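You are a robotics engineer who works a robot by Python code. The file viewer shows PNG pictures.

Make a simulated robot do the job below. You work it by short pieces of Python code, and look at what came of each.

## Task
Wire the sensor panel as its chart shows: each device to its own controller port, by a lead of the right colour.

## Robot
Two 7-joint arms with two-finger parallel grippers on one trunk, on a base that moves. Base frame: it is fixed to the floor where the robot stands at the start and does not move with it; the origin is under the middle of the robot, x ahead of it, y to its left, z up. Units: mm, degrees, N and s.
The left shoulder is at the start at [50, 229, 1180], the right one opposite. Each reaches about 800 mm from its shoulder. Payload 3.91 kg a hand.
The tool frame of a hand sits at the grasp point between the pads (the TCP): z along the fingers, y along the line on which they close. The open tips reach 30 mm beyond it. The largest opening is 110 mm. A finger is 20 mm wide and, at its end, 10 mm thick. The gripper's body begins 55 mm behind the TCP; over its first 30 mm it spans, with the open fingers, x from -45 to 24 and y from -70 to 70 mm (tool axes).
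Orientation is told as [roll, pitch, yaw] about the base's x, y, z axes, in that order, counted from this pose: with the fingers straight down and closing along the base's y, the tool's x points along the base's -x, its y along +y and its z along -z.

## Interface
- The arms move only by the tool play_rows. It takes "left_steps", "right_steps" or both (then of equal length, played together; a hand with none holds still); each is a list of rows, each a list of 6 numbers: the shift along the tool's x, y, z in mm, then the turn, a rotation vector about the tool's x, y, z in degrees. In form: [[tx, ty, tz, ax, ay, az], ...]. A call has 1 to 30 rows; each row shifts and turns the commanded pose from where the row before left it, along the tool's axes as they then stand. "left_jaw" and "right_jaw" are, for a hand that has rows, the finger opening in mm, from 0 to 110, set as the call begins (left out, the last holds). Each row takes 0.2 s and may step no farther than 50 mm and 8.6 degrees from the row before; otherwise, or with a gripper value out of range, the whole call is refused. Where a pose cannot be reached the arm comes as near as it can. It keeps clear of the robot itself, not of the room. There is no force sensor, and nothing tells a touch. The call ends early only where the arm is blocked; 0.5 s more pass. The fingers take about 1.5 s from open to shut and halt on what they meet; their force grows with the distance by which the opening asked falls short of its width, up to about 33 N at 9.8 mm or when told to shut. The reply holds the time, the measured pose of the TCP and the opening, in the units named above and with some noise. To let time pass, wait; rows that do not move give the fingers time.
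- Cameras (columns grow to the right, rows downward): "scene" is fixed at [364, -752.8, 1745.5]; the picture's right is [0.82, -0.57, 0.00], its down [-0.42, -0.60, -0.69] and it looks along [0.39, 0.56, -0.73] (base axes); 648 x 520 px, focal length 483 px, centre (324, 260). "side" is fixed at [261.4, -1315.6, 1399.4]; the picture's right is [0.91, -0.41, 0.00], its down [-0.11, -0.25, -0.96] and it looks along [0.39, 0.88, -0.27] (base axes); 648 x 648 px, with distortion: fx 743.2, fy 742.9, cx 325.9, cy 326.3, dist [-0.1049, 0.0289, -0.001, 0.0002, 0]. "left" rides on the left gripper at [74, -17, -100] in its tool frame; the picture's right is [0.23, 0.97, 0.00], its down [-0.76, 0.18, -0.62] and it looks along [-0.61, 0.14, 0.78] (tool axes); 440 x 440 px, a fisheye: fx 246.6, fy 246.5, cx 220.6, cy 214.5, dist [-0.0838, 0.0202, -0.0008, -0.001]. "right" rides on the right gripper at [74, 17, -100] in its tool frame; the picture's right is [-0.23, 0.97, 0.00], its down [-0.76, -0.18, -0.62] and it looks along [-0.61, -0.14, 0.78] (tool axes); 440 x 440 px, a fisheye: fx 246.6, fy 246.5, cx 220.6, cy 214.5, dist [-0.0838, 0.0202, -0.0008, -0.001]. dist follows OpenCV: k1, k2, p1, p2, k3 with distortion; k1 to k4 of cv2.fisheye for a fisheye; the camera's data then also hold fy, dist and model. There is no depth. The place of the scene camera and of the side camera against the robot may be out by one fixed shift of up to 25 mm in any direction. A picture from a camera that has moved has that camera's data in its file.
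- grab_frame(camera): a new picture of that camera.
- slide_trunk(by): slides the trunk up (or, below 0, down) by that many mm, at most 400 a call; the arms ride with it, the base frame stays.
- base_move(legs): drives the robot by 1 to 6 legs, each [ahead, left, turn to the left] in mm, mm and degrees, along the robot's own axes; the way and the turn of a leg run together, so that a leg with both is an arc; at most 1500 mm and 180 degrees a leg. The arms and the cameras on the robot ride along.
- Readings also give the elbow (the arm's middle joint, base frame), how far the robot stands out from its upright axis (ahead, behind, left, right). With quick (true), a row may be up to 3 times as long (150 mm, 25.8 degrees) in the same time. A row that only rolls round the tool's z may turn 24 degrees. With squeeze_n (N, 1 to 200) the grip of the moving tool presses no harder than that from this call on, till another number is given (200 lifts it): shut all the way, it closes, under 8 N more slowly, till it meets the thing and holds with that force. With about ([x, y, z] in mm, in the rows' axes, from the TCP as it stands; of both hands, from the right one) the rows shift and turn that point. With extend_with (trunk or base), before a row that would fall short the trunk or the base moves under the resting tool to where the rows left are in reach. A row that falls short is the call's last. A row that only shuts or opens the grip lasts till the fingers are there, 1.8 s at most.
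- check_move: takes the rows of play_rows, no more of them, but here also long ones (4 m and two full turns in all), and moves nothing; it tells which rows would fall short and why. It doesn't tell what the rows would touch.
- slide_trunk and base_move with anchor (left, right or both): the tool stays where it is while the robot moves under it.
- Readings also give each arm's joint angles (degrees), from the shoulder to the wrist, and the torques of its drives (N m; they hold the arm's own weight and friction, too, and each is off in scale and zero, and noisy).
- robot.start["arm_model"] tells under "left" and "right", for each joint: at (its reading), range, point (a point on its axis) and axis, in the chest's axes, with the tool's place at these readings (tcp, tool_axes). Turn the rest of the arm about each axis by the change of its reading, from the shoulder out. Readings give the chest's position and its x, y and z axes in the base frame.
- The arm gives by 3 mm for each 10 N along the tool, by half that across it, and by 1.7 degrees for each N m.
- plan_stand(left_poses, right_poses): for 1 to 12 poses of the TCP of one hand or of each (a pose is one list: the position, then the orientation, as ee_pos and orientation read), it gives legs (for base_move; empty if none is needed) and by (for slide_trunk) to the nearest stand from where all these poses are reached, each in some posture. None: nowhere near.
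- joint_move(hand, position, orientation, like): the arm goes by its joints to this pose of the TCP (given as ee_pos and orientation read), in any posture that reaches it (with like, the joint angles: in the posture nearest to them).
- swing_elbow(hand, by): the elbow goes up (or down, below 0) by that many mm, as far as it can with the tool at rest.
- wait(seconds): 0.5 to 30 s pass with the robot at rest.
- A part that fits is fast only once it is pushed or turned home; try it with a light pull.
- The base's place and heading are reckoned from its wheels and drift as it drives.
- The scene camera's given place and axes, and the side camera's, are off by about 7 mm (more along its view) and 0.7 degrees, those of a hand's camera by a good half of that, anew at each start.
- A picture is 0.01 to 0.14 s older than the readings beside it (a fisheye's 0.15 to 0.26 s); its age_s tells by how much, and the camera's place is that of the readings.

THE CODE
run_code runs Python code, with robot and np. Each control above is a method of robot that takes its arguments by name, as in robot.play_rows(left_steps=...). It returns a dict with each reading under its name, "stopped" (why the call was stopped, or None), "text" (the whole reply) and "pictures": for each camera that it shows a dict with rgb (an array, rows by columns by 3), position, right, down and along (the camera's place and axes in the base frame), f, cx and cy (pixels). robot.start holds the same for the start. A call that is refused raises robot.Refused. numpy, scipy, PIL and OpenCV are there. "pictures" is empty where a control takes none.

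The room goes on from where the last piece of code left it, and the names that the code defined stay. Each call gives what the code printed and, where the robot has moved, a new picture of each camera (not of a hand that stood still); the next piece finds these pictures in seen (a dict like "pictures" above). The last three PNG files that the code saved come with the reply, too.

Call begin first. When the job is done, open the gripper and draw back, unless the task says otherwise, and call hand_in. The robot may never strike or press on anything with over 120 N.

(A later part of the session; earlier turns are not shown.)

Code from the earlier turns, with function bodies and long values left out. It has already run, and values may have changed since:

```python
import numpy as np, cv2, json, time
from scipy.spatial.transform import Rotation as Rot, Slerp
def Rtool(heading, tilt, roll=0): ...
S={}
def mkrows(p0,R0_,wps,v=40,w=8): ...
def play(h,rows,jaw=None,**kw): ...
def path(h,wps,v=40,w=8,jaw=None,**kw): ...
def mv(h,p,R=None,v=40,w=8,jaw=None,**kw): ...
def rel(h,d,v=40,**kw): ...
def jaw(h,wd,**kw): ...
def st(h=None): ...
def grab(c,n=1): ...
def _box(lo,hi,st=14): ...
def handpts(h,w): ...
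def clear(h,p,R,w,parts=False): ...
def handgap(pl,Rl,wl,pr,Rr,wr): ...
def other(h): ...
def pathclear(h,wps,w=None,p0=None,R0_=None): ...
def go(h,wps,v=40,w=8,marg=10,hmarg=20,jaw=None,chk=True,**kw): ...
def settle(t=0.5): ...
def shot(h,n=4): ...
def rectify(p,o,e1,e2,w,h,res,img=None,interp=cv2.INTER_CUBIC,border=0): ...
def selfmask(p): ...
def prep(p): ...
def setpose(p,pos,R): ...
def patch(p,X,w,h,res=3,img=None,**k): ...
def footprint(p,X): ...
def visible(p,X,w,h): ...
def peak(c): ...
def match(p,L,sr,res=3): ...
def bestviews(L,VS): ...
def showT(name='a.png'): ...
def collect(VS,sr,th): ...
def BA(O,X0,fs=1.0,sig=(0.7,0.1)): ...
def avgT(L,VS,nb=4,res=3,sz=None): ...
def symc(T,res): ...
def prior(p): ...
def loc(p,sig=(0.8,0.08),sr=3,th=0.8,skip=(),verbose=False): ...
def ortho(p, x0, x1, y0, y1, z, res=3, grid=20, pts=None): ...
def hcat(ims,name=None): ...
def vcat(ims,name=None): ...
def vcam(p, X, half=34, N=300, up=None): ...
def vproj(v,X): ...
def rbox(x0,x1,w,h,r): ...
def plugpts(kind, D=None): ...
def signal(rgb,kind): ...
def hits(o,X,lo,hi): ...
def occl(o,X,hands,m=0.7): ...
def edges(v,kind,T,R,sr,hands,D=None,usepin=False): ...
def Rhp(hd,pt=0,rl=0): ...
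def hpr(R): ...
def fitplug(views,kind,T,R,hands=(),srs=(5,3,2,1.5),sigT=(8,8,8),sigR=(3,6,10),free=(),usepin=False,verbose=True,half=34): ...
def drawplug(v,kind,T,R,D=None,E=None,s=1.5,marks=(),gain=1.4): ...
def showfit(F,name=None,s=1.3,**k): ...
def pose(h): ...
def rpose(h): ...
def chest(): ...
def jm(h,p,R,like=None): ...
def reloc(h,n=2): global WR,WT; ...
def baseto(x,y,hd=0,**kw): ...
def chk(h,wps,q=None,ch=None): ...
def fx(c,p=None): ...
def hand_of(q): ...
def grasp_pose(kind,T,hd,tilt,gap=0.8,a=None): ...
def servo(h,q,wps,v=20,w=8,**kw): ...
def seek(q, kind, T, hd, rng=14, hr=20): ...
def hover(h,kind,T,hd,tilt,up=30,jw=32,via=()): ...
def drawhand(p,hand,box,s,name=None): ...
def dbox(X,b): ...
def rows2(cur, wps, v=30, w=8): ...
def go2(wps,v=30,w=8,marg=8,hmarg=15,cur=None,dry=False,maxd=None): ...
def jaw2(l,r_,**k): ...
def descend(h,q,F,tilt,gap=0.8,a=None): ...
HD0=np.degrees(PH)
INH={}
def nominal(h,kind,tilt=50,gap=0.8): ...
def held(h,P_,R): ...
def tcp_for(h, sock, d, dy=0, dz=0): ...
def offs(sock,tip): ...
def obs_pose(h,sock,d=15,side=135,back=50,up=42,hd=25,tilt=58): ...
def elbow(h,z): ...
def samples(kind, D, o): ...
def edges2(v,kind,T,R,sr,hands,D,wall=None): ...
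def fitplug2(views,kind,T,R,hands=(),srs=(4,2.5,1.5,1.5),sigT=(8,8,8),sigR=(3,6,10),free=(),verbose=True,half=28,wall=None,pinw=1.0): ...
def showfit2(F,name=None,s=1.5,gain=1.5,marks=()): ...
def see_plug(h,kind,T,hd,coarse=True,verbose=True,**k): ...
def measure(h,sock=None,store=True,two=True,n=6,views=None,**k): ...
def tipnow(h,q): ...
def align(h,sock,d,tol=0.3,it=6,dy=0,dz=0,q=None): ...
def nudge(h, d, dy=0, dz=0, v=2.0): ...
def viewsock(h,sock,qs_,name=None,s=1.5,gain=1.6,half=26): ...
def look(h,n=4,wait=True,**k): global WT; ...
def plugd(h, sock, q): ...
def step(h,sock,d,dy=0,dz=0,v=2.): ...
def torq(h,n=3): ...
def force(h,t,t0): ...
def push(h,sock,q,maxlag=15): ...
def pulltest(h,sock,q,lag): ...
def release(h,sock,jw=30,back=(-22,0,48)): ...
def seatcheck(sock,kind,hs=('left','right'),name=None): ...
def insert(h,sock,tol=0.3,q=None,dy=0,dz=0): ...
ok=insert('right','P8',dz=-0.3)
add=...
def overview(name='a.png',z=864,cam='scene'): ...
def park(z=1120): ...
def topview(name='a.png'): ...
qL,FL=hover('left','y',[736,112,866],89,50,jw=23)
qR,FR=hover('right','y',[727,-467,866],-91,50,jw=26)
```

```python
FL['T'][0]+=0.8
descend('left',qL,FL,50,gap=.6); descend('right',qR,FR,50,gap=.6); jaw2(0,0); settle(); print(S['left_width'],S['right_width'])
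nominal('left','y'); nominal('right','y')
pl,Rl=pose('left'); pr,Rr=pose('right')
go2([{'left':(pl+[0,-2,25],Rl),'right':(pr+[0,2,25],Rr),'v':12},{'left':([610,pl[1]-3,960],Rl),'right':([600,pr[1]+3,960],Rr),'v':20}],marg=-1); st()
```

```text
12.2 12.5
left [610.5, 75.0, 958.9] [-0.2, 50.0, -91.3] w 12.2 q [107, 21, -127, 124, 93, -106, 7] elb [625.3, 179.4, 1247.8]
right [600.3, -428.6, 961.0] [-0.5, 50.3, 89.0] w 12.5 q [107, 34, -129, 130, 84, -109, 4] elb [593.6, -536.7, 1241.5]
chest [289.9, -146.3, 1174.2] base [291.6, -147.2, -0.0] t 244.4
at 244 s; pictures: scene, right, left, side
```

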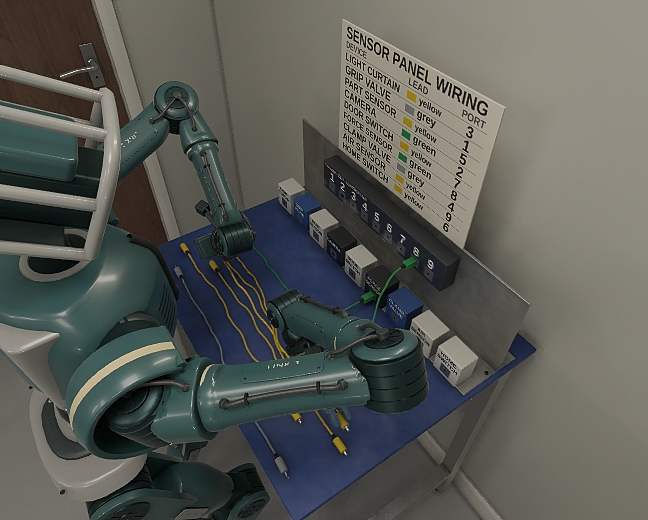

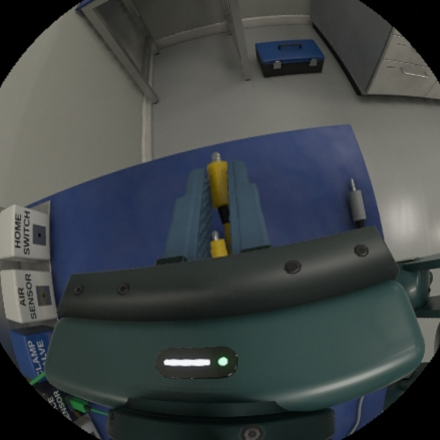

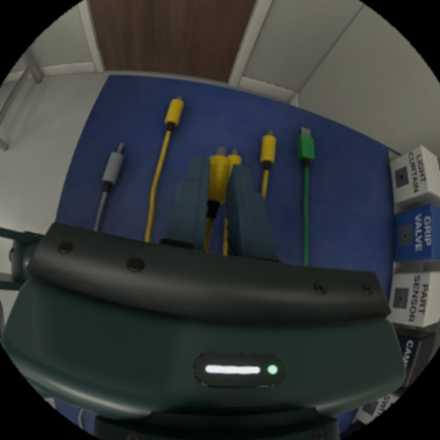

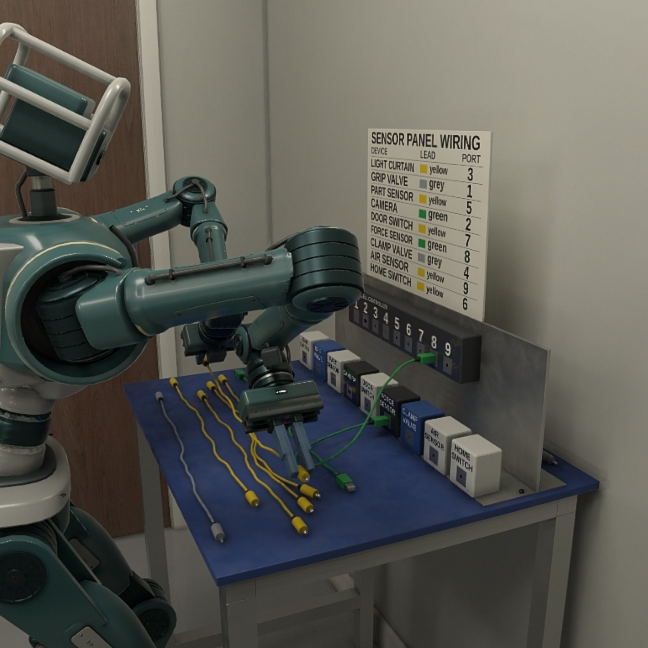

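```python
add=r'''
def station(y,x=772,z=945,tilt=48,hd=20,gap=64):
    return {'left':(np.array([x,y+gap,z]),Rtool(-hd,tilt)),'right':(np.array([x,y-gap,z]),Rtool(hd,tilt))}
def measure2(name='a.png',store=True,s=1.1):
    settle(); vs=[look(h,6,wait=False) for h in('left','right')]
    a,F=measure('left',views=vs,store=store); b,G=measure('right',views=vs[::-1],store=store); hcat([showfit2(F,s=s),showfit2(G,s=s)],name); return F,G
def offp(W,d): return {h:(W[h][0]+np.array(d,float),W[h][1]) for h in W if h!='v'}
'''
open('lib11.py','a').write(add); exec(add)
ST=station(-60)
W=[{'left':([700,80,1080],Rtool(45,42)),'right':([700,-380,1080],Rtool(-45,42))},{'left':([760,50,1110],Rtool(0,45)),'right':([760,-200,1110],Rtool(0,45))},offp(ST,[0,0,100]),ST]
go2(W[:2]); elbow('left',1200); elbow('right',1200); go2(W[2:],dry=True); go2(W[2:],hmarg=10); st(); F,G=measure2()
```

```text
clear (np.float64(53.8), 'f-dev') hands 13.416693056597126
left [771.3, 4.9, 945.5] [-0.2, 48.1, 159.7] w 12.2 q [72, 56, -92, 125, 29, -56, -113] elb [522.5, 328.6, 1120.3]
right [771.7, -122.6, 945.9] [-0.4, 48.1, -160.7] w 11.9 q [76, 21, -96, 111, 26, -73, -99] elb [623.7, -470.5, 1105.3]
chest [290.3, -146.5, 1177.1] base [291.6, -147.2, -0.0] t 252.9
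y T [803.4   -8.71 921.59] hpr [-19.93  -2.18   0.15] sdtip [0.13 0.14 0.27] sdR [0.4  1.22 0.45] n [41, 50] e [0.07 0.07] {}
 loc [(12, 0.11), (11, 0.02)] inhand T [ 4.77  0.55 41.08] tip change(plug axes) [ 0.53 -0.52 -2.03] rot [0.   0.16 0.18] 
y T [ 801.17 -113.92  923.85] hpr [19.76 -3.05  0.24] sdtip [0.13 0.15 0.28] sdR [0.4  1.22 0.46] n [38, 48] e [0.08 0.13] {}
 loc [(11, 0.02), (12, 0.11)] inhand T [ 5.83  0.64 37.54] tip change(plug axes) [-1.52 -0.64  0.9 ] rot [0.   0.95 0.03]
at 253 s; pictures: scene, right, left, side, a.png
```

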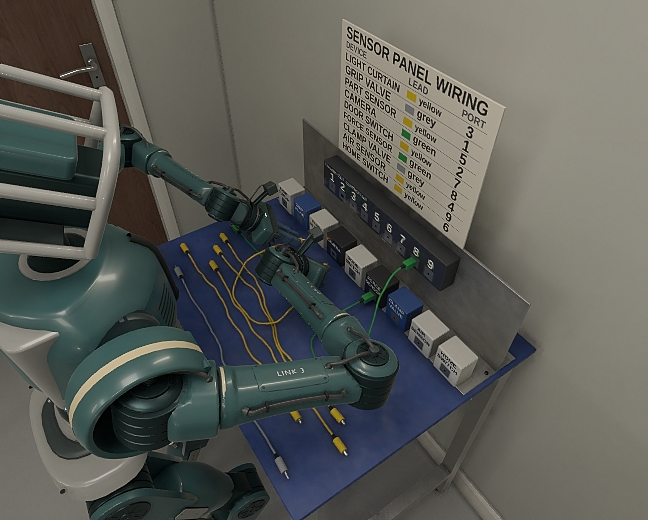

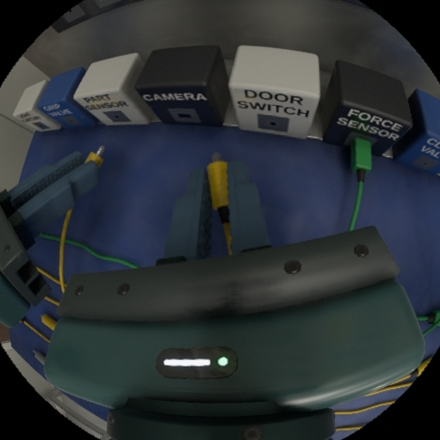

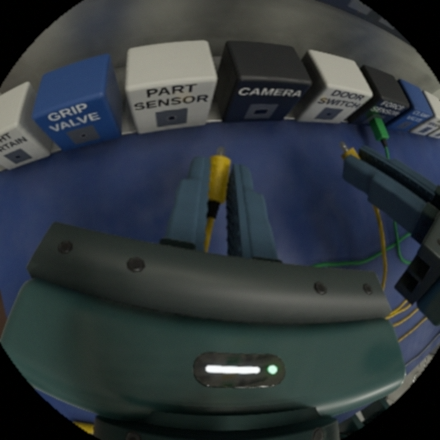

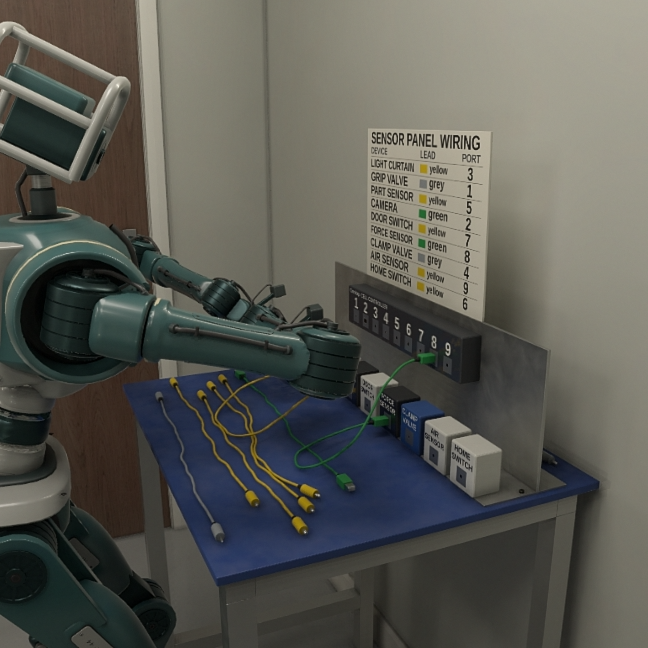

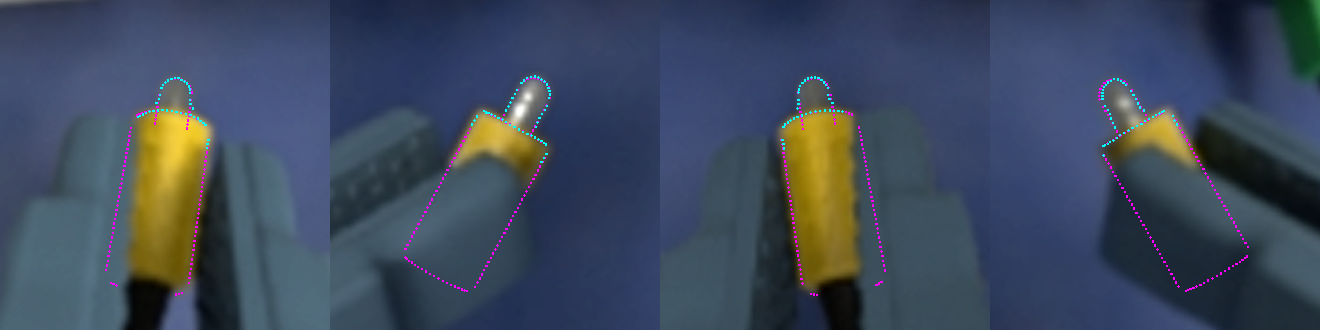

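```python
add=r'''
def tipchange(h,F,a):
    return (F['tip']-tipnow(h,a)[0])@F['R']
def approach(h,sock,d=24,obs=True,side=140,**k):
    W={h:tcp_for(h,sock,d)}
    if obs: W[other(h)]=obs_pose(other(h),sock,14,side=side,**k)
    return W
def confirm(h,sock,name=None,lim=0.8):
    old=dict(INH[h]); a,F=measure(h,sock,store=False); c=tipchange(h,F,a)
    if np.abs(c).max()<lim:
        Tl=a['R'].T@(F['T']-a['P']); Rl=a['R'].T@F['R']; INH[h]['T']=(Tl+old['T'])/2; INH[h]['R']=Rot.from_matrix([Rl,old['R']]).mean().as_matrix()
    return np.abs(c).max()<lim,a,showfit2(F,name,s=1.1)
'''
open('lib11.py','a').write(add); exec(add)
go2([approach('right','D5')],hmarg=10)
ok,a,im=confirm('right','D5','a.png')
if ok:
    ok=insert('right','D5',q=a); print(ok)
    if ok: hcat([im,seatcheck('D5','y')],'a.png')
```

```text
y T [ 824.07 -144.01  885.06] hpr [-1.01  0.92 -0.04] sdtip [0.22 0.15 0.36] sdR [0.4  1.52 0.47] n [38, 35] e [0.12 0.16] {}
 loc [(12, 0.04), (11, 0.04)] inhand T [ 5.92  0.65 37.78] tip change(plug axes) [ 0.25 -0.02  0.07] rot [-0.   -0.95 -0.05] tip off (d,left,up) [25.09 -0.49 -1.37]
  align D5 off [25.21 -0.48 -1.41] ang [-0.12  0.45 -0.04] n 12 0.04
  align D5 off [2.16 0.15 0.65] ang [-0.09  0.37 -0.03] n 11 0.04
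  align D5 off [2.06 0.24 0.47] ang [-0.07 -0.03  0.26] n 11 0.03
  align D5 off [ 1.97  0.03 -0.65] ang [-0.07 -0.26 -0.18] n 12 0.04
  align D5 off [ 2.51 -0.75  0.43] ang [-0.07 -0.29 -0.15] n 12 0.04
  align D5 off [ 3.27  0.27 -0.23] ang [ 0.4   0.46 -0.03] n 12 0.04
 slip before -0.02
 depth/lag/slip(left,up): 1.1/-0.1/-0.1(0.7,-0.3) -0.6/0.1/0.0(0.1,0.1) -1.9/0.8/0.1(0.1,0.1) -2.5/2.7/0.1(0.1,0.1) -3.9/3.9/0.1(0.1,0.2) -5.2/5.0/0.1(0.1,0.1) -8.6/4.1/-0.0(0.1,0.2) -9.1/5.6/-0.0(0.1,0.2) -9.1/7.6/-0.0(0.1,0.2)
D5 home
 pull: depth -9.12 -> -9.04, pushed again -9.08
True
 seat D5 (gap,left,up) [ 0.59 -0.11  0.24] n [28, 25]
at 276 s; pictures: scene, right, left, side, a.png
```

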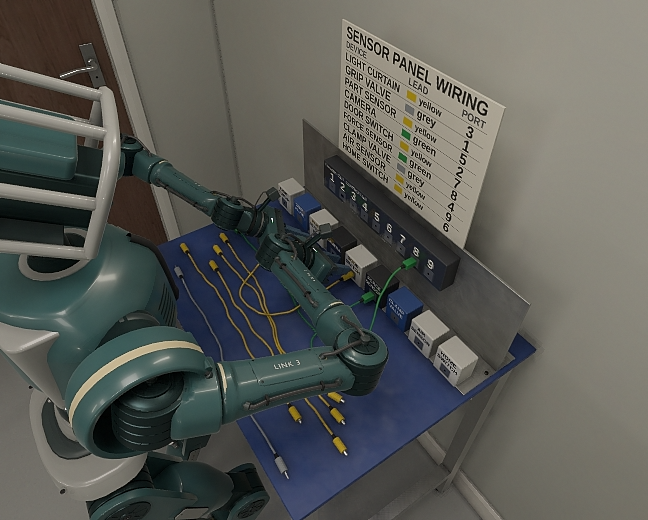

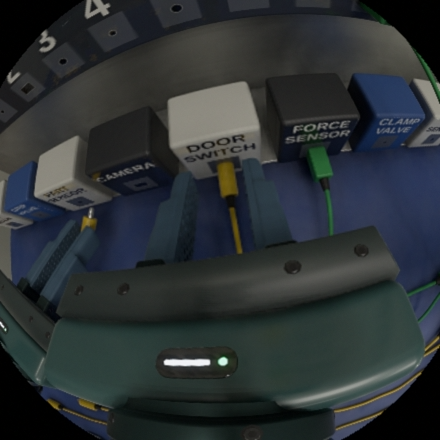

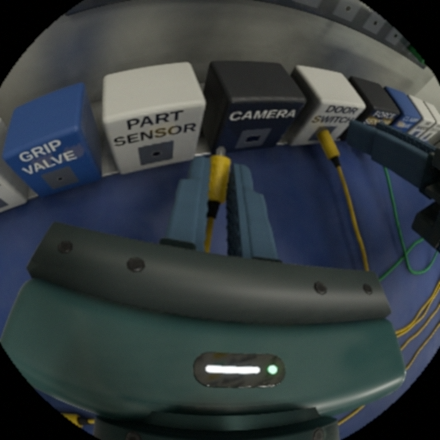

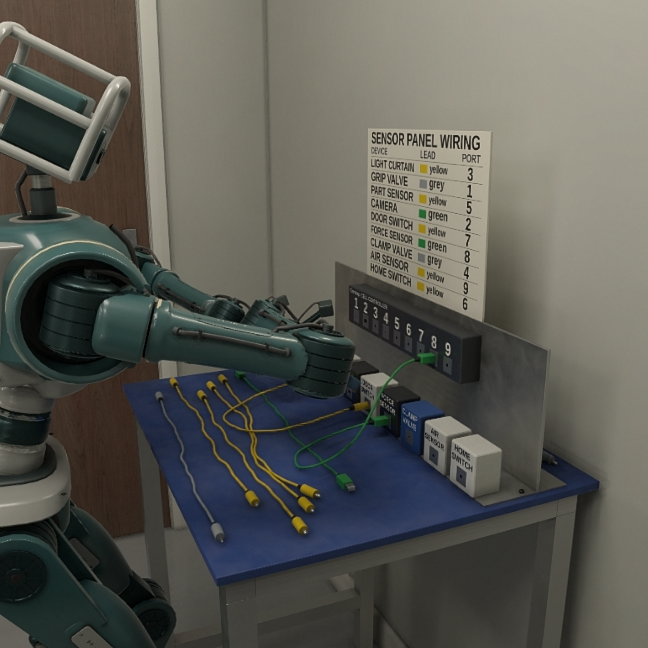

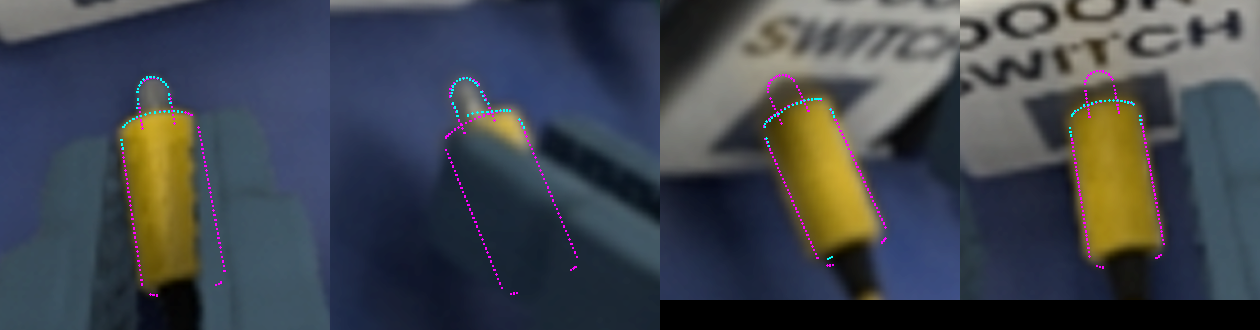

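```python
go2([{'right':([770,-160,1090],Rtool(0,50))},{'left':([780,-90,1060],Rtool(0,50)),'right':([800,-380,1090],Rtool(15,55))}],hmarg=10)
elbow('right',1190)
W=approach('left','P7',up=55); go2([W],hmarg=10); st()
ok,a,im=confirm('left','P7','a.png')
if ok:
    ok=insert('left','P7',q=a); print(ok)
    if ok: hcat([im,seatcheck('P7','y')],'a.png')
```

```text
left [848.6, -231.7, 1032.7] [-0.2, 50.2, 179.0] w 12.2 q [82, 1, -84, 84, 31, -87, -98] elb [646.5, 64.5, 1136.5]
right [848.3, -373.2, 1066.6] [-0.2, 58.0, -155.4] w 30.1 q [91, 65, -94, 113, 56, -37, -139] elb [486.4, -648.6, 1181.4]
chest [290.1, -146.5, 1179.8] base [291.6, -147.2, -0.0] t 281.6
y T [ 882.79 -233.02 1011.01] hpr [-0.77 -1.04  0.08] sdtip [0.23 0.21 0.8 ] sdR [0.4  2.7  0.49] n [22, 23] e [0.11 0.09] {}
 loc [(11, 0.04), (7, 0.06)] inhand T [ 4.52  0.66 41.63] tip change(plug axes) [ 0.27 -0.12 -0.71] rot [ 0.    1.01 -0.05] tip off (d,left,up) [24.64 -0.43 -0.87]
  align P7 off [24.77 -0.37 -0.51] ang [ 0.11 -0.54  0.08] n 11 0.04
  align P7 off [ 1.89  0.42 -0.91] ang [ 0.2  -0.16 -0.08] n 8 0.06
  align P7 off [3.18 0.24 0.13] ang [-0.32  0.18  0.3 ] n 8 0.05
 slip before 0.06
 depth/lag/slip(left,up): 1.0/-0.2/0.1(-0.2,0.2) -0.9/-0.1/-0.0(-0.0,-0.3) -2.1/0.7/-0.0(-0.1,-0.3) -3.0/2.3/-0.0(-0.1,-0.3) -4.5/3.4/0.0(-0.1,-0.3) -5.6/4.7/-0.0(-0.2,-0.3) -9.1/3.7/-0.2(-0.2,-0.3) -9.7/5.1/-0.0(-0.2,-0.3) -9.7/7.1/0.0(-0.2,-0.3)
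P7 home
 pull: depth -9.75 -> -9.68, pushed again -9.73
True
 seat P7 (gap,left,up) [ 0.35 -0.03  0.27] n [91, 91]
at 300 s; pictures: scene, right, left, side, a.png
```

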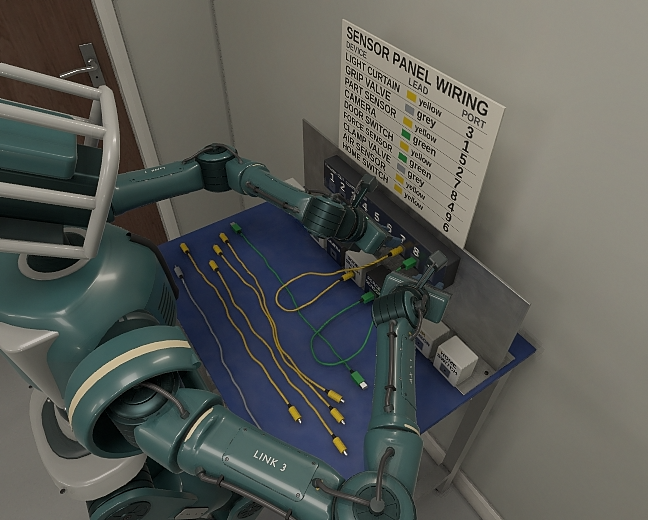

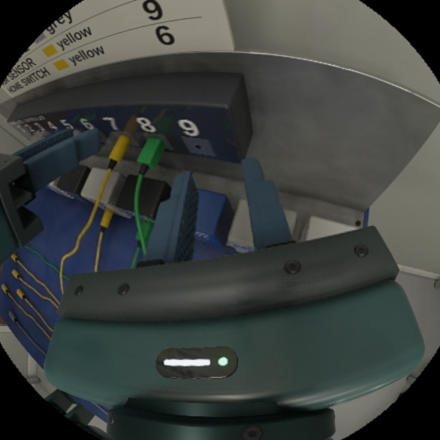

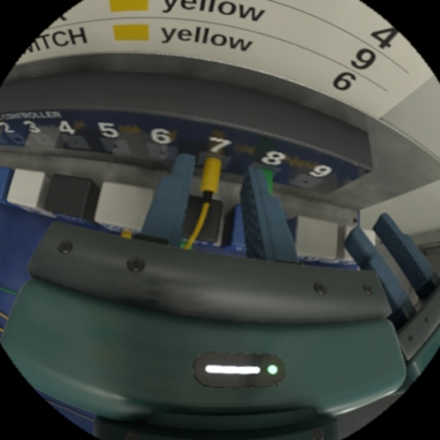

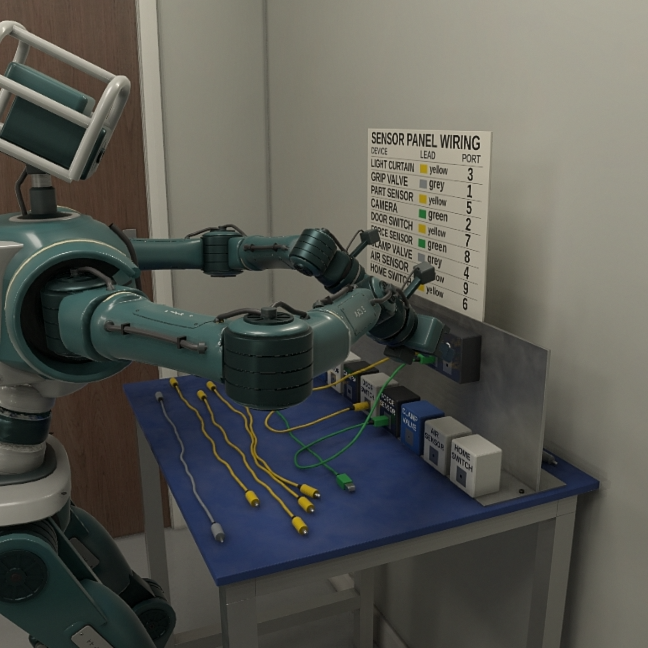

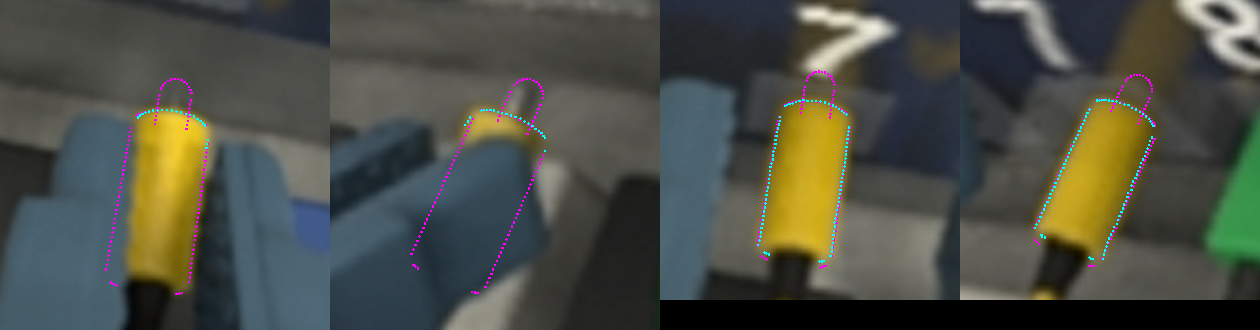

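```python
add=r'''
def tograsp(TL,TR,hl=89,hr=-91,kind='y'):
    pl=grasp_pose(kind,TL,hl,50)[0]; pr=grasp_pose(kind,TR,hr,50)[0]
    go2([{'left':([790,-40,1130],Rtool(0,48)),'right':([790,-330,1130],Rtool(0,48))},{'left':([730,70,1110],Rtool(45,35)),'right':([730,-370,1110],Rtool(-45,35))}],hmarg=5,marg=3)
    elbow('left',1270); elbow('right',1270)
    go2([{'left':([pl[0],pl[1],985],Rtool(hl-8,42)),'right':([pr[0],pr[1],985],Rtool(hr+8,42))}])
def grip2(qL,FL,qR,FR,gap=.5):
    descend('left',qL,FL,50,gap=gap); descend('right',qR,FR,50,gap=gap); jaw2(0,0); settle(); print('widths',S['left_width'],S['right_width'],'z',pose('left')[0][2],pose('right')[0][2])
    nominal('left',FL['kind']); nominal('right',FR['kind'])
'''
open('lib11.py','a').write(add); exec(add)
tograsp([712,197,866],[705,-381,866],kind='g')
qL,FL=hover('left','g',[712,197,866],89,50,jw=30)
qR,FR=hover('right','g',[705,-381,866],-91,50,jw=30)
st(); hcat([showfit2(FL,s=1),showfit2(FR,s=1)],'a.png')
```

```text
left sees g [711.35 190.51 866.78] hd 91.1 n [127] e 0.41 loc 3
left sees g [710.89 190.55 866.76] hd 91.5 n [127] e 0.38 loc 3
right sees g [ 702.81 -382.91  866.73] hd -90.3 n [127] e 0.28 loc 7
right sees g [ 702.66 -382.92  866.75] hd -90.2 n [127] e 0.29 loc 7
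left [712.1, 158.6, 904.8] [0.2, 49.9, -88.8] w 30.3 q [94, 35, -123, 104, 70, -107, -18] elb [605.7, 244.5, 1183.0]
right [702.8, -347.4, 906.9] [-0.2, 50.1, 89.3] w 30.1 q [96, 15, -126, 98, 84, -105, -8] elb [641.7, -442.5, 1199.2]
chest [290.5, -146.2, 1177.3] base [291.6, -147.2, -0.0] t 311.1
at 311 s; pictures: scene, right, left, side, a.png
```

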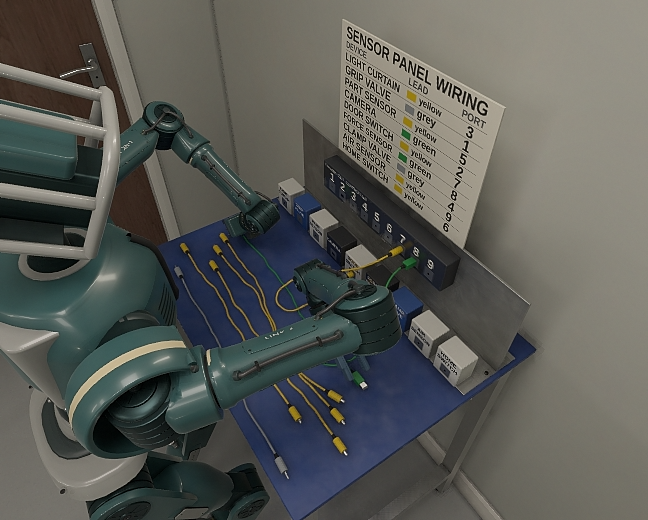

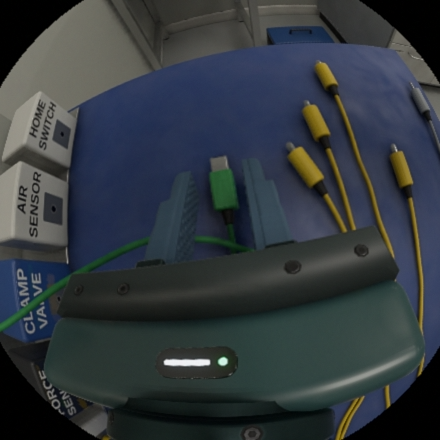

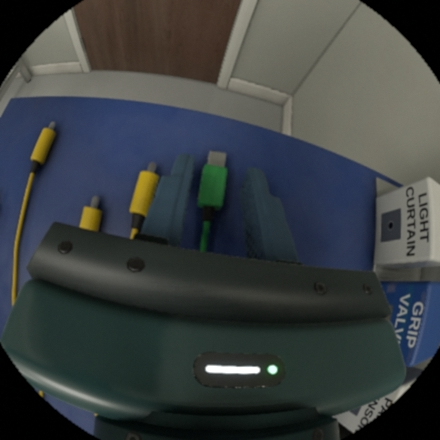

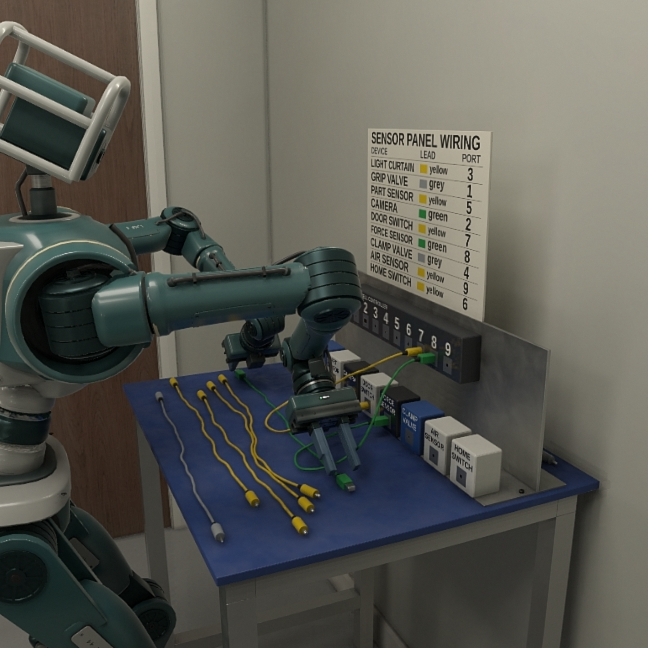

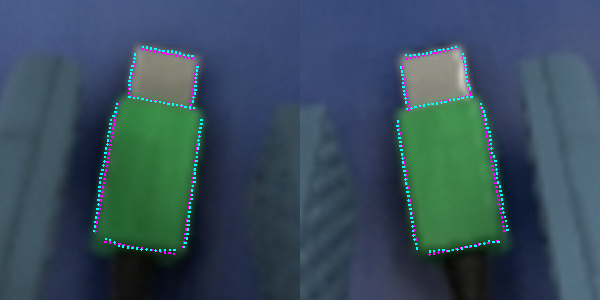

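```python
add=r'''
def drawout(x=595,z=960,inn=3):
    pl,Rl=pose('left'); pr,Rr=pose('right')
    go2([{'left':(pl+[0,-2,25],Rl),'right':(pr+[0,2,25],Rr),'v':12},{'left':([x+8,pl[1]-inn,z],Rl),'right':([x,pr[1]+inn,z],Rr),'v':20}],marg=-2)
def tostation(ST,zhi=1110):
    ym=(ST['left'][0][1]+ST['right'][0][1])/2; pl=pose('left')[0]; pr=pose('right')[0]; c=(pl[1]+pr[1])/2
    go2([{'left':([700,c+215,1080],Rtool(45,42)),'right':([700,c-215,1080],Rtool(-45,42))},{'left':([760,ym+115,zhi],Rtool(0,45)),'right':([760,ym-115,zhi],Rtool(0,45))}])
    elbow('left',1200); elbow('right',1200); go2([offp(ST,[0,0,max(0,zhi-60-ST['left'][0][2])]),ST],hmarg=10)
'''
open('lib11.py','a').write(add); exec(add)
grip2(qL,FL,qR,FR); drawout(); st()
```

```text
widths 14.8 14.6 z 888.8400706218853 886.9400706218853
left [603.8, 154.4, 959.2] [0.0, 50.1, -88.5] w 14.8 q [106, 40, -128, 130, 81, -111, 0] elb [585.2, 268.8, 1227.9]
right [594.1, -345.8, 961.4] [0.2, 50.1, 89.8] w 14.6 q [108, 15, -127, 124, 99, -103, 11] elb [631.8, -441.1, 1258.8]
chest [290.0, -145.8, 1175.9] base [291.6, -147.2, -0.0] t 316.1
at 316 s; pictures: scene, right, left, side
```

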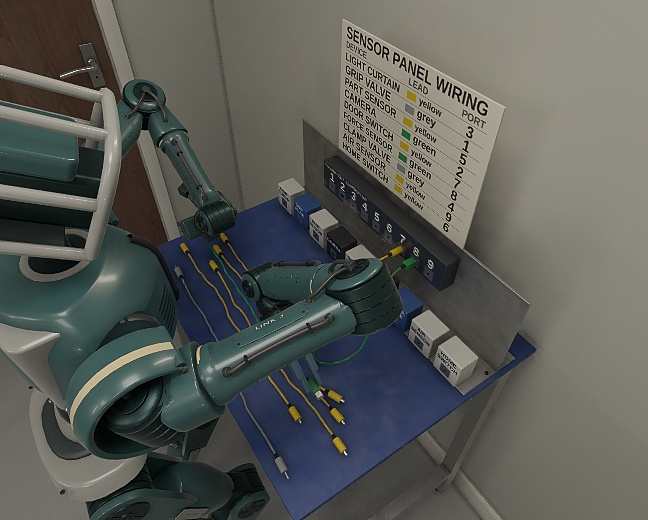

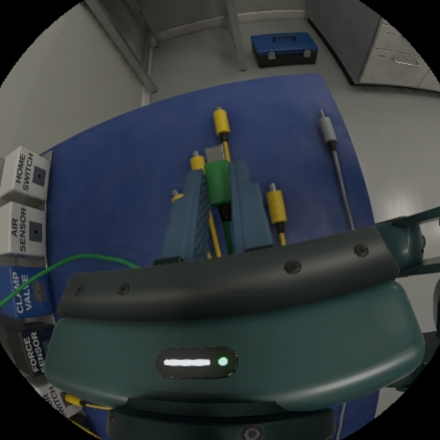

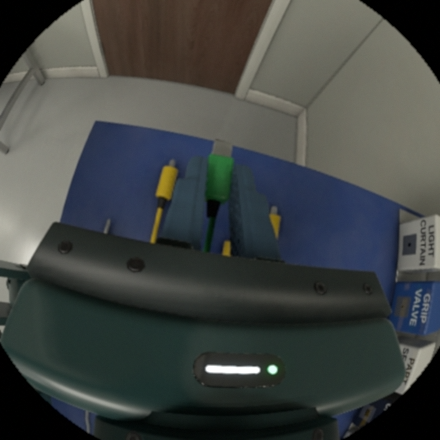

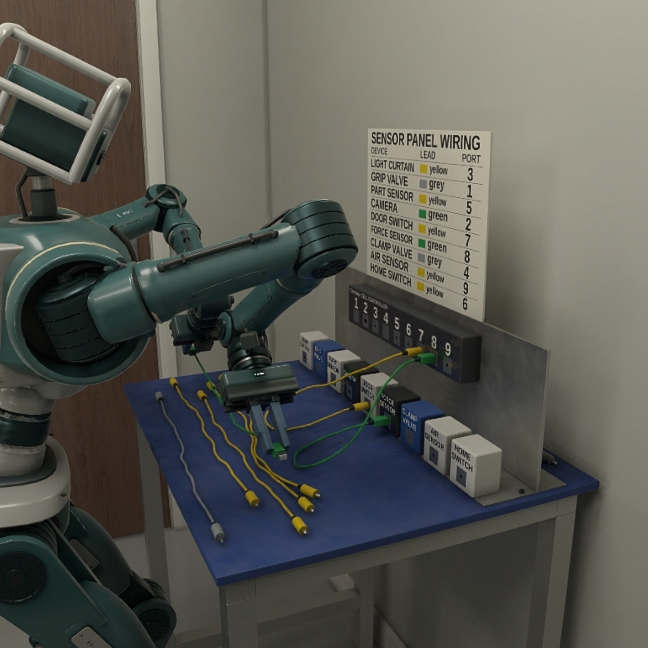

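```python
tostation(station(40)); st(); F,G=measure2()
```

```text
left [769.8, 105.7, 944.4] [0.4, 47.8, 160.2] w 14.9 q [82, 73, -104, 123, 36, -38, -123] elb [450.8, 373.5, 1159.4]
right [772.7, -20.7, 945.1] [0.0, 48.0, -159.9] w 14.7 q [78, 2, -98, 95, 29, -74, -96] elb [640.9, -364.8, 1112.3]
chest [289.1, -145.8, 1179.3] base [291.6, -147.2, -0.0] t 324.5
g T [801.91  93.29 919.75] hpr [-20.01   1.89  -0.15] sdtip [0.12 0.11 0.18] sdR [0.39 0.77 0.44] n [61, 55] e [0.16 0.22] {}
 loc [(12, 0.07), (13, 0.05)] inhand T [ 5.12  0.5  40.61] tip change(plug axes) [ 0.32 -0.49 -0.65] rot [ 0.12 -4.1   0.05] 
g T [803.17 -12.15 921.67] hpr [20.04  3.95 -0.1 ] sdtip [0.11 0.1  0.18] sdR [0.39 0.86 0.42] n [62, 54] e [0.11 0.11] {}
 loc [(13, 0.05), (12, 0.07)] inhand T [ 5.86  0.61 39.59] tip change(plug axes) [ 0.12 -0.61  0.97] rot [-0.13 -6.06 -0.03]
at 325 s; pictures: scene, right, left, side, a.png
```

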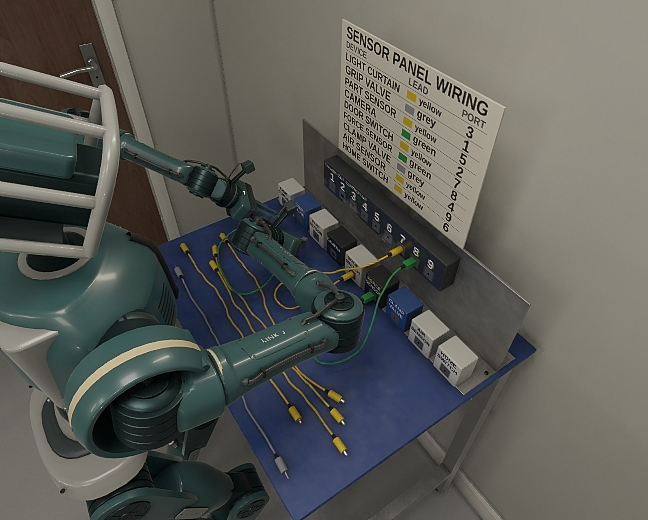

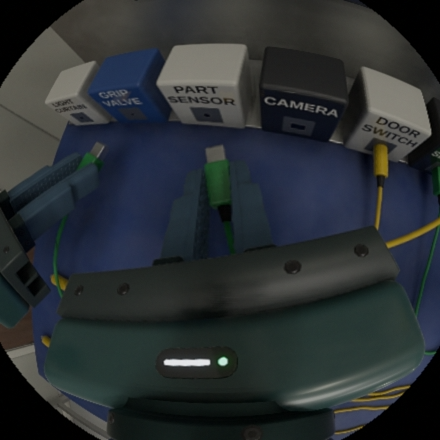

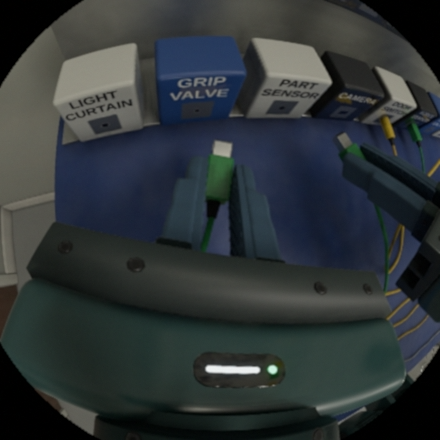

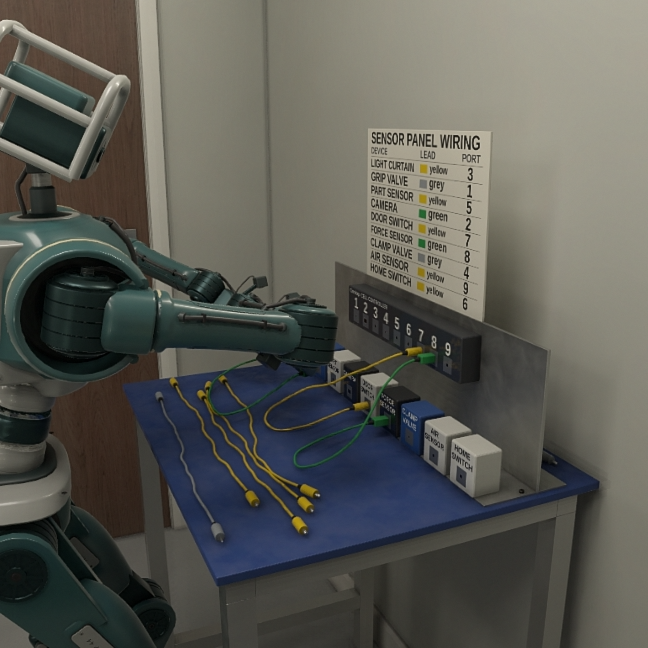

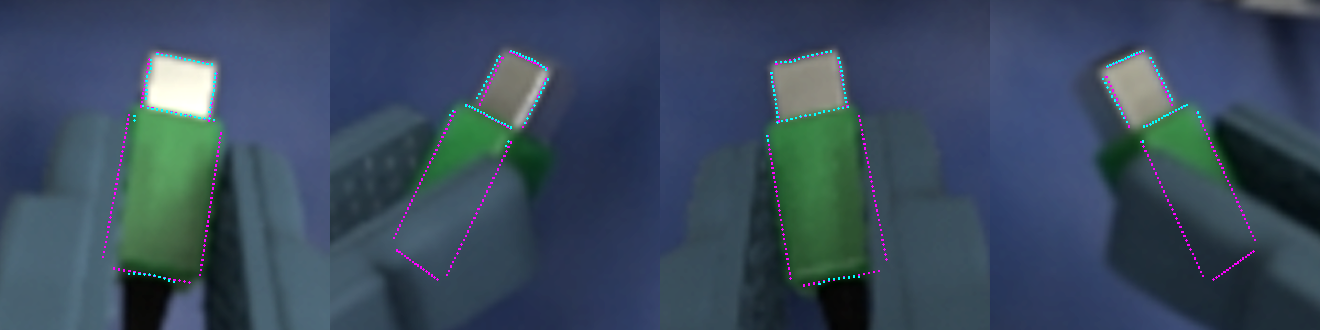

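```python
vs=[v['src'] for v in F['vs']]
nominal('left','g'); nominal('right','g')
a,F=measure('left',views=vs,sigR=(.4,.7,.5)); b,G=measure('right',views=vs[::-1],sigR=(.4,.7,.5))
W=approach('left','D4',obs=False)
go2([{'left':([770,60,990],Rtool(-10,50)),'right':([780,-110,1050],Rtool(10,50))},{'left':(W['left'][0]+[0,20,30],W['left'][1]),'right':([790,-215,1065],Rtool(10,50))},W],hmarg=10)
ok=insert('left','D4',dz=-0.4); print(ok)
if ok: seatcheck('D4','g',hs=('left',),name='a.png')
```

```text
g T [801.62  93.36 920.08] hpr [-20.    -0.91  -0.12] sdtip [0.11 0.11 0.17] sdR [0.39 0.54 0.45] n [61, 55] e [0.28 0.17] {}
 loc [(12, 0.07), (13, 0.05)] inhand T [ 5.17  0.54 40.18] tip change(plug axes) [ 0.07 -0.52 -0.87] rot [ 0.14 -1.3   0.08] 
g T [802.67 -12.32 921.91] hpr [20.04 -0.49 -0.12] sdtip [0.11 0.1  0.17] sdR [0.39 0.6  0.44] n [60, 54] e [0.22 0.31] {}
 loc [(13, 0.05), (12, 0.07)] inhand T [ 5.69  0.6  39.03] tip change(plug axes) [-0.45 -0.6   0.34] rot [-0.15 -1.62 -0.02] 
  align D4 off [23.82 -0.31 -0.48] ang [-0.03  0.09  0.45] n 13 0.05
  align D4 off [ 2.13  0.52 -0.12] ang [-0.02 -0.14  0.06] n 11 0.05
  align D4 off [ 2.21  0.33 -0.4 ] ang [-0.04 -0.15  0.06] n 11 0.06
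  align D4 off [ 3.73 -0.1  -0.45] ang [-0.04  0.2  -0.24] n 11 0.06
  align D4 off [ 2.13 -0.4  -0.45] ang [-0.02 -0.14  0.05] n 11 0.05
  align D4 off [ 2.32 -0.52 -0.61] ang [-0.04 -0.16  0.04] n 11 0.04
  align D4 off [ 2.73  0.91 -0.84] ang [ 0.46  0.21 -0.25] n 11 0.05
 slip before -0.12
 depth/lag/slip(left,up): 0.3/-0.4/-0.1(0.7,-0.2) -0.6/0.6/-0.1(0.5,-0.2) -2.0/1.3/0.0(0.4,-0.2) -4.6/1.2/0.1(0.4,-0.2) -5.1/3.2/0.0(0.4,-0.2) -6.4/4.3/0.0(0.3,-0.2) -8.9/4.4/-0.0(0.3,-0.3) -11.0/4.8/0.0(0.2,-0.3) -11.0/6.8/0.0(0.2,-0.3) -11.1/8.7/0.0(0.2,-0.4)
D4 home
 pull: depth -11.11 -> -11.06, pushed again -11.11
True
 seat D4 (gap,left,up) [ 0.62 -0.16  0.07] n [94]
at 351 s; pictures: scene, right, left, side, a.png
```

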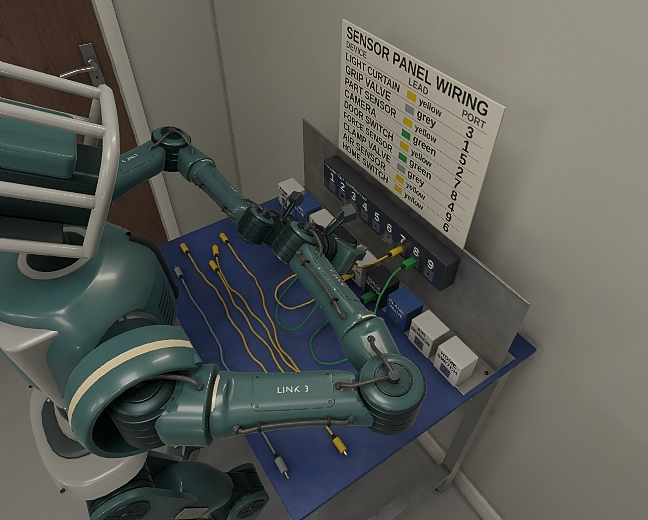

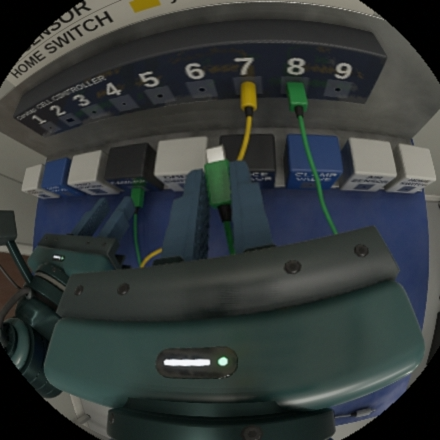

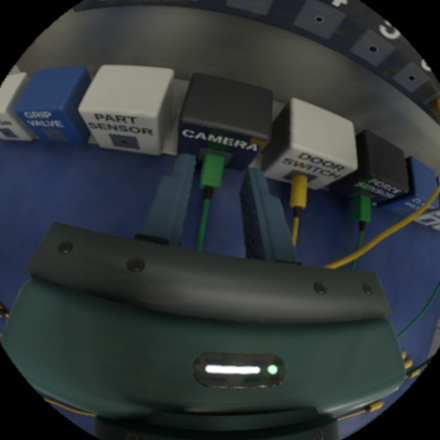

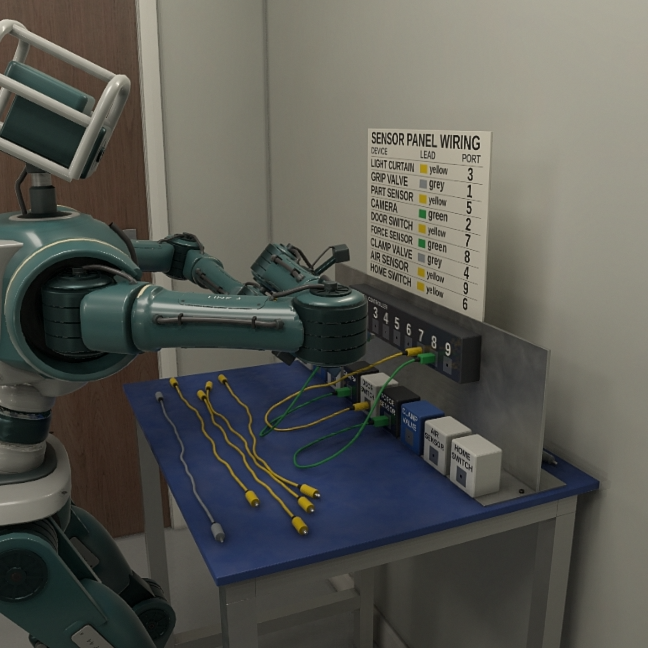

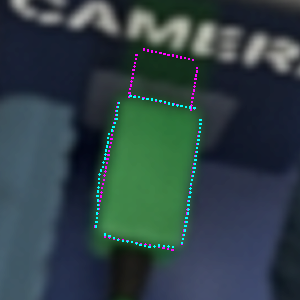

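```python
add=r'''
def align(h,sock,d,tol=0.35,it=8,dy=0,dz=0,q=None):
    log=[]
    for i in range(it+1):
        q=q if (q is not None and i==0) else look(h,3); tip,R=tipnow(h,q); o=offs(sock,tip); e=o-[d,dy,dz]; ang=hpr(R)-[HD0,0,0]; log.append('(%.1f %.1f %.1f)'%tuple(o))
        if q['n']<3: raise Exception('few landmarks')
        if (np.abs(e[1:]).max()<tol+0.03*i and abs(e[0])<1.3 and np.abs(ang[:2]).max()<.8) or i==it: print(' align',sock,' '.join(log),'ang',ang,'n',q['n']); return q,e
        if np.abs(e).max()>2 or np.abs(ang[:2]).max()>=.8: servo(h,q,tcp_for(h,sock,d,dy,dz),v=10)
        else: nudge(h,e[0]*.5,-e[1]*.6,-e[2]*.6)
'''
open('lib11.py','a').write(add); exec(add)
W=approach('right','P2',up=55)
go2([{'left':([780,40,980],Rtool(0,50))},{'left':([790,130,1060],Rtool(-15,55)),'right':([800,-120,1065],Rtool(0,50))},W],hmarg=10); st()
ok=insert('right','P2',dz=-0.4); print(ok)
if ok: seatcheck('P2','g',name='a.png')
```

```text
left [858.5, 127.2, 1067.6] [-0.6, 57.8, 154.3] w 29.8 q [95, 70, -98, 109, 68, -31, -153] elb [466.1, 366.5, 1189.4]
right [851.7, -11.5, 1032.7] [-0.2, 48.6, 179.0] w 14.6 q [86, -10, -90, 70, 38, -83, -96] elb [637.4, -299.3, 1159.8]
chest [290.1, -145.3, 1181.4] base [291.6, -147.2, -0.0] t 354.5
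 align P2 (24.1 0.4 -0.8) (3.1 -1.0 -0.9) (2.6 -0.1 0.1) (2.5 -0.2 0.0) (2.5 -0.2 0.0) (2.5 -0.2 0.1) (3.3 0.4 -1.1) (2.5 -0.1 -0.0) ang [0.12 0.13 0.09] n 13
 slip before -0.27
 depth/lag/slip(left,up): 0.2/-0.2/-0.2(-0.0,-0.2) -1.2/0.3/-0.2(-0.2,-0.2) -1.9/1.6/-0.2(-0.1,-0.2) -4.4/1.6/-0.2(-0.1,-0.2) -5.5/3.1/-0.2(-0.1,-0.2) -6.4/4.6/-0.2(-0.0,-0.2) -7.3/6.2/-0.2(-0.0,-0.3) -11.0/5.0/-0.2(-0.0,-0.4) -11.1/6.9/-0.2(-0.0,-0.4) -11.1/8.9/-0.3(0.0,-0.4)
P2 home
 pull: depth -11.10 -> -11.11, pushed again -11.20
True
 seat P2 (gap,left,up) [ 0.5   0.02 -0.37] n [90, 80]
at 378 s; pictures: scene, right, left, side, a.png
```

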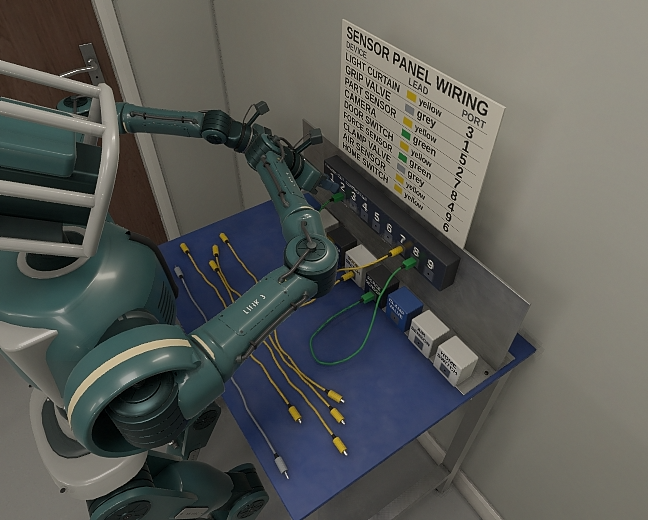

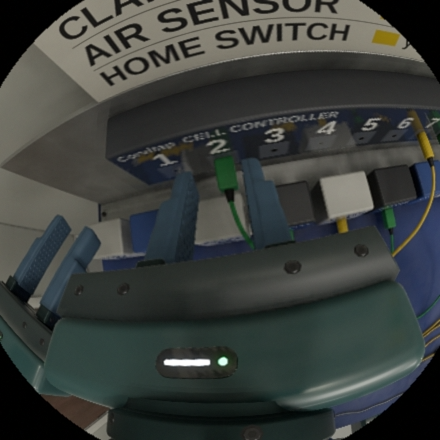

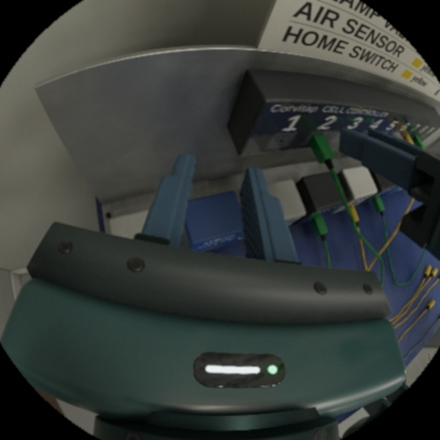

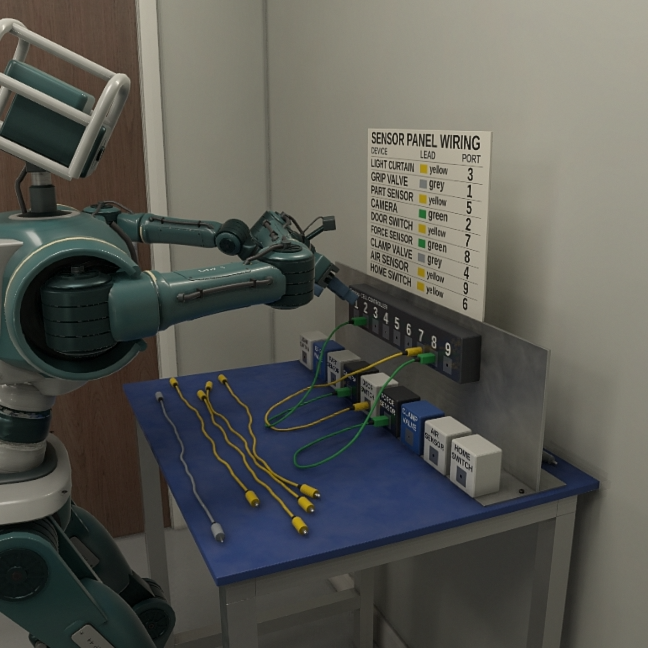

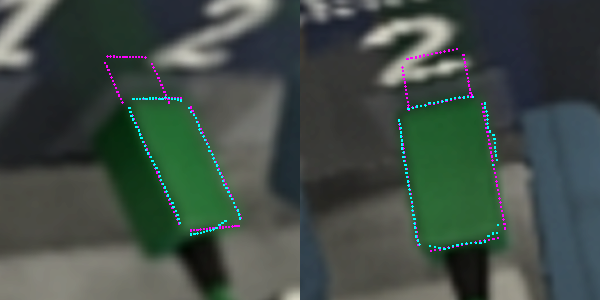

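```python
go2([{'left':([800,110,1120],Rtool(0,50)),'right':([800,-60,1120],Rtool(0,50))}],hmarg=5,marg=3)
tograsp([600,103,866],[592,-476,866])
qL,FL=hover('left','y',[600,103,866],89,50,jw=26)
qR,FR=hover('right','y',[592,-476,866],-91,50,jw=26)
st(); hcat([showfit2(FL,s=1),showfit2(FR,s=1)],'a.png')
```

```text
left sees y [601.25 101.83 866.67] hd 88.2 n [110] e 0.14 loc 2
left sees y [600.91 101.38 866.68] hd 88.2 n [110] e 0.16 loc 1
right sees y [ 591.2 -474.9  866.7] hd -90.7 n [112] e 0.11 loc 2
right sees y [ 591.69 -475.43  866.7 ] hd -90.7 n [110] e 0.11 loc 1
left [599.2, 69.1, 907.5] [-0.2, 49.9, -92.0] w 25.8 q [98, 18, -129, 121, 86, -104, 11] elb [638.7, 162.6, 1207.1]
right [592.3, -440.9, 906.7] [-0.4, 50.0, 88.8] w 25.8 q [97, 36, -131, 128, 75, -107, 6] elb [597.1, -541.4, 1196.0]
chest [290.8, -146.3, 1178.1] base [291.6, -147.2, -0.0] t 391.7
at 392 s; pictures: scene, right, left, side, a.png
```

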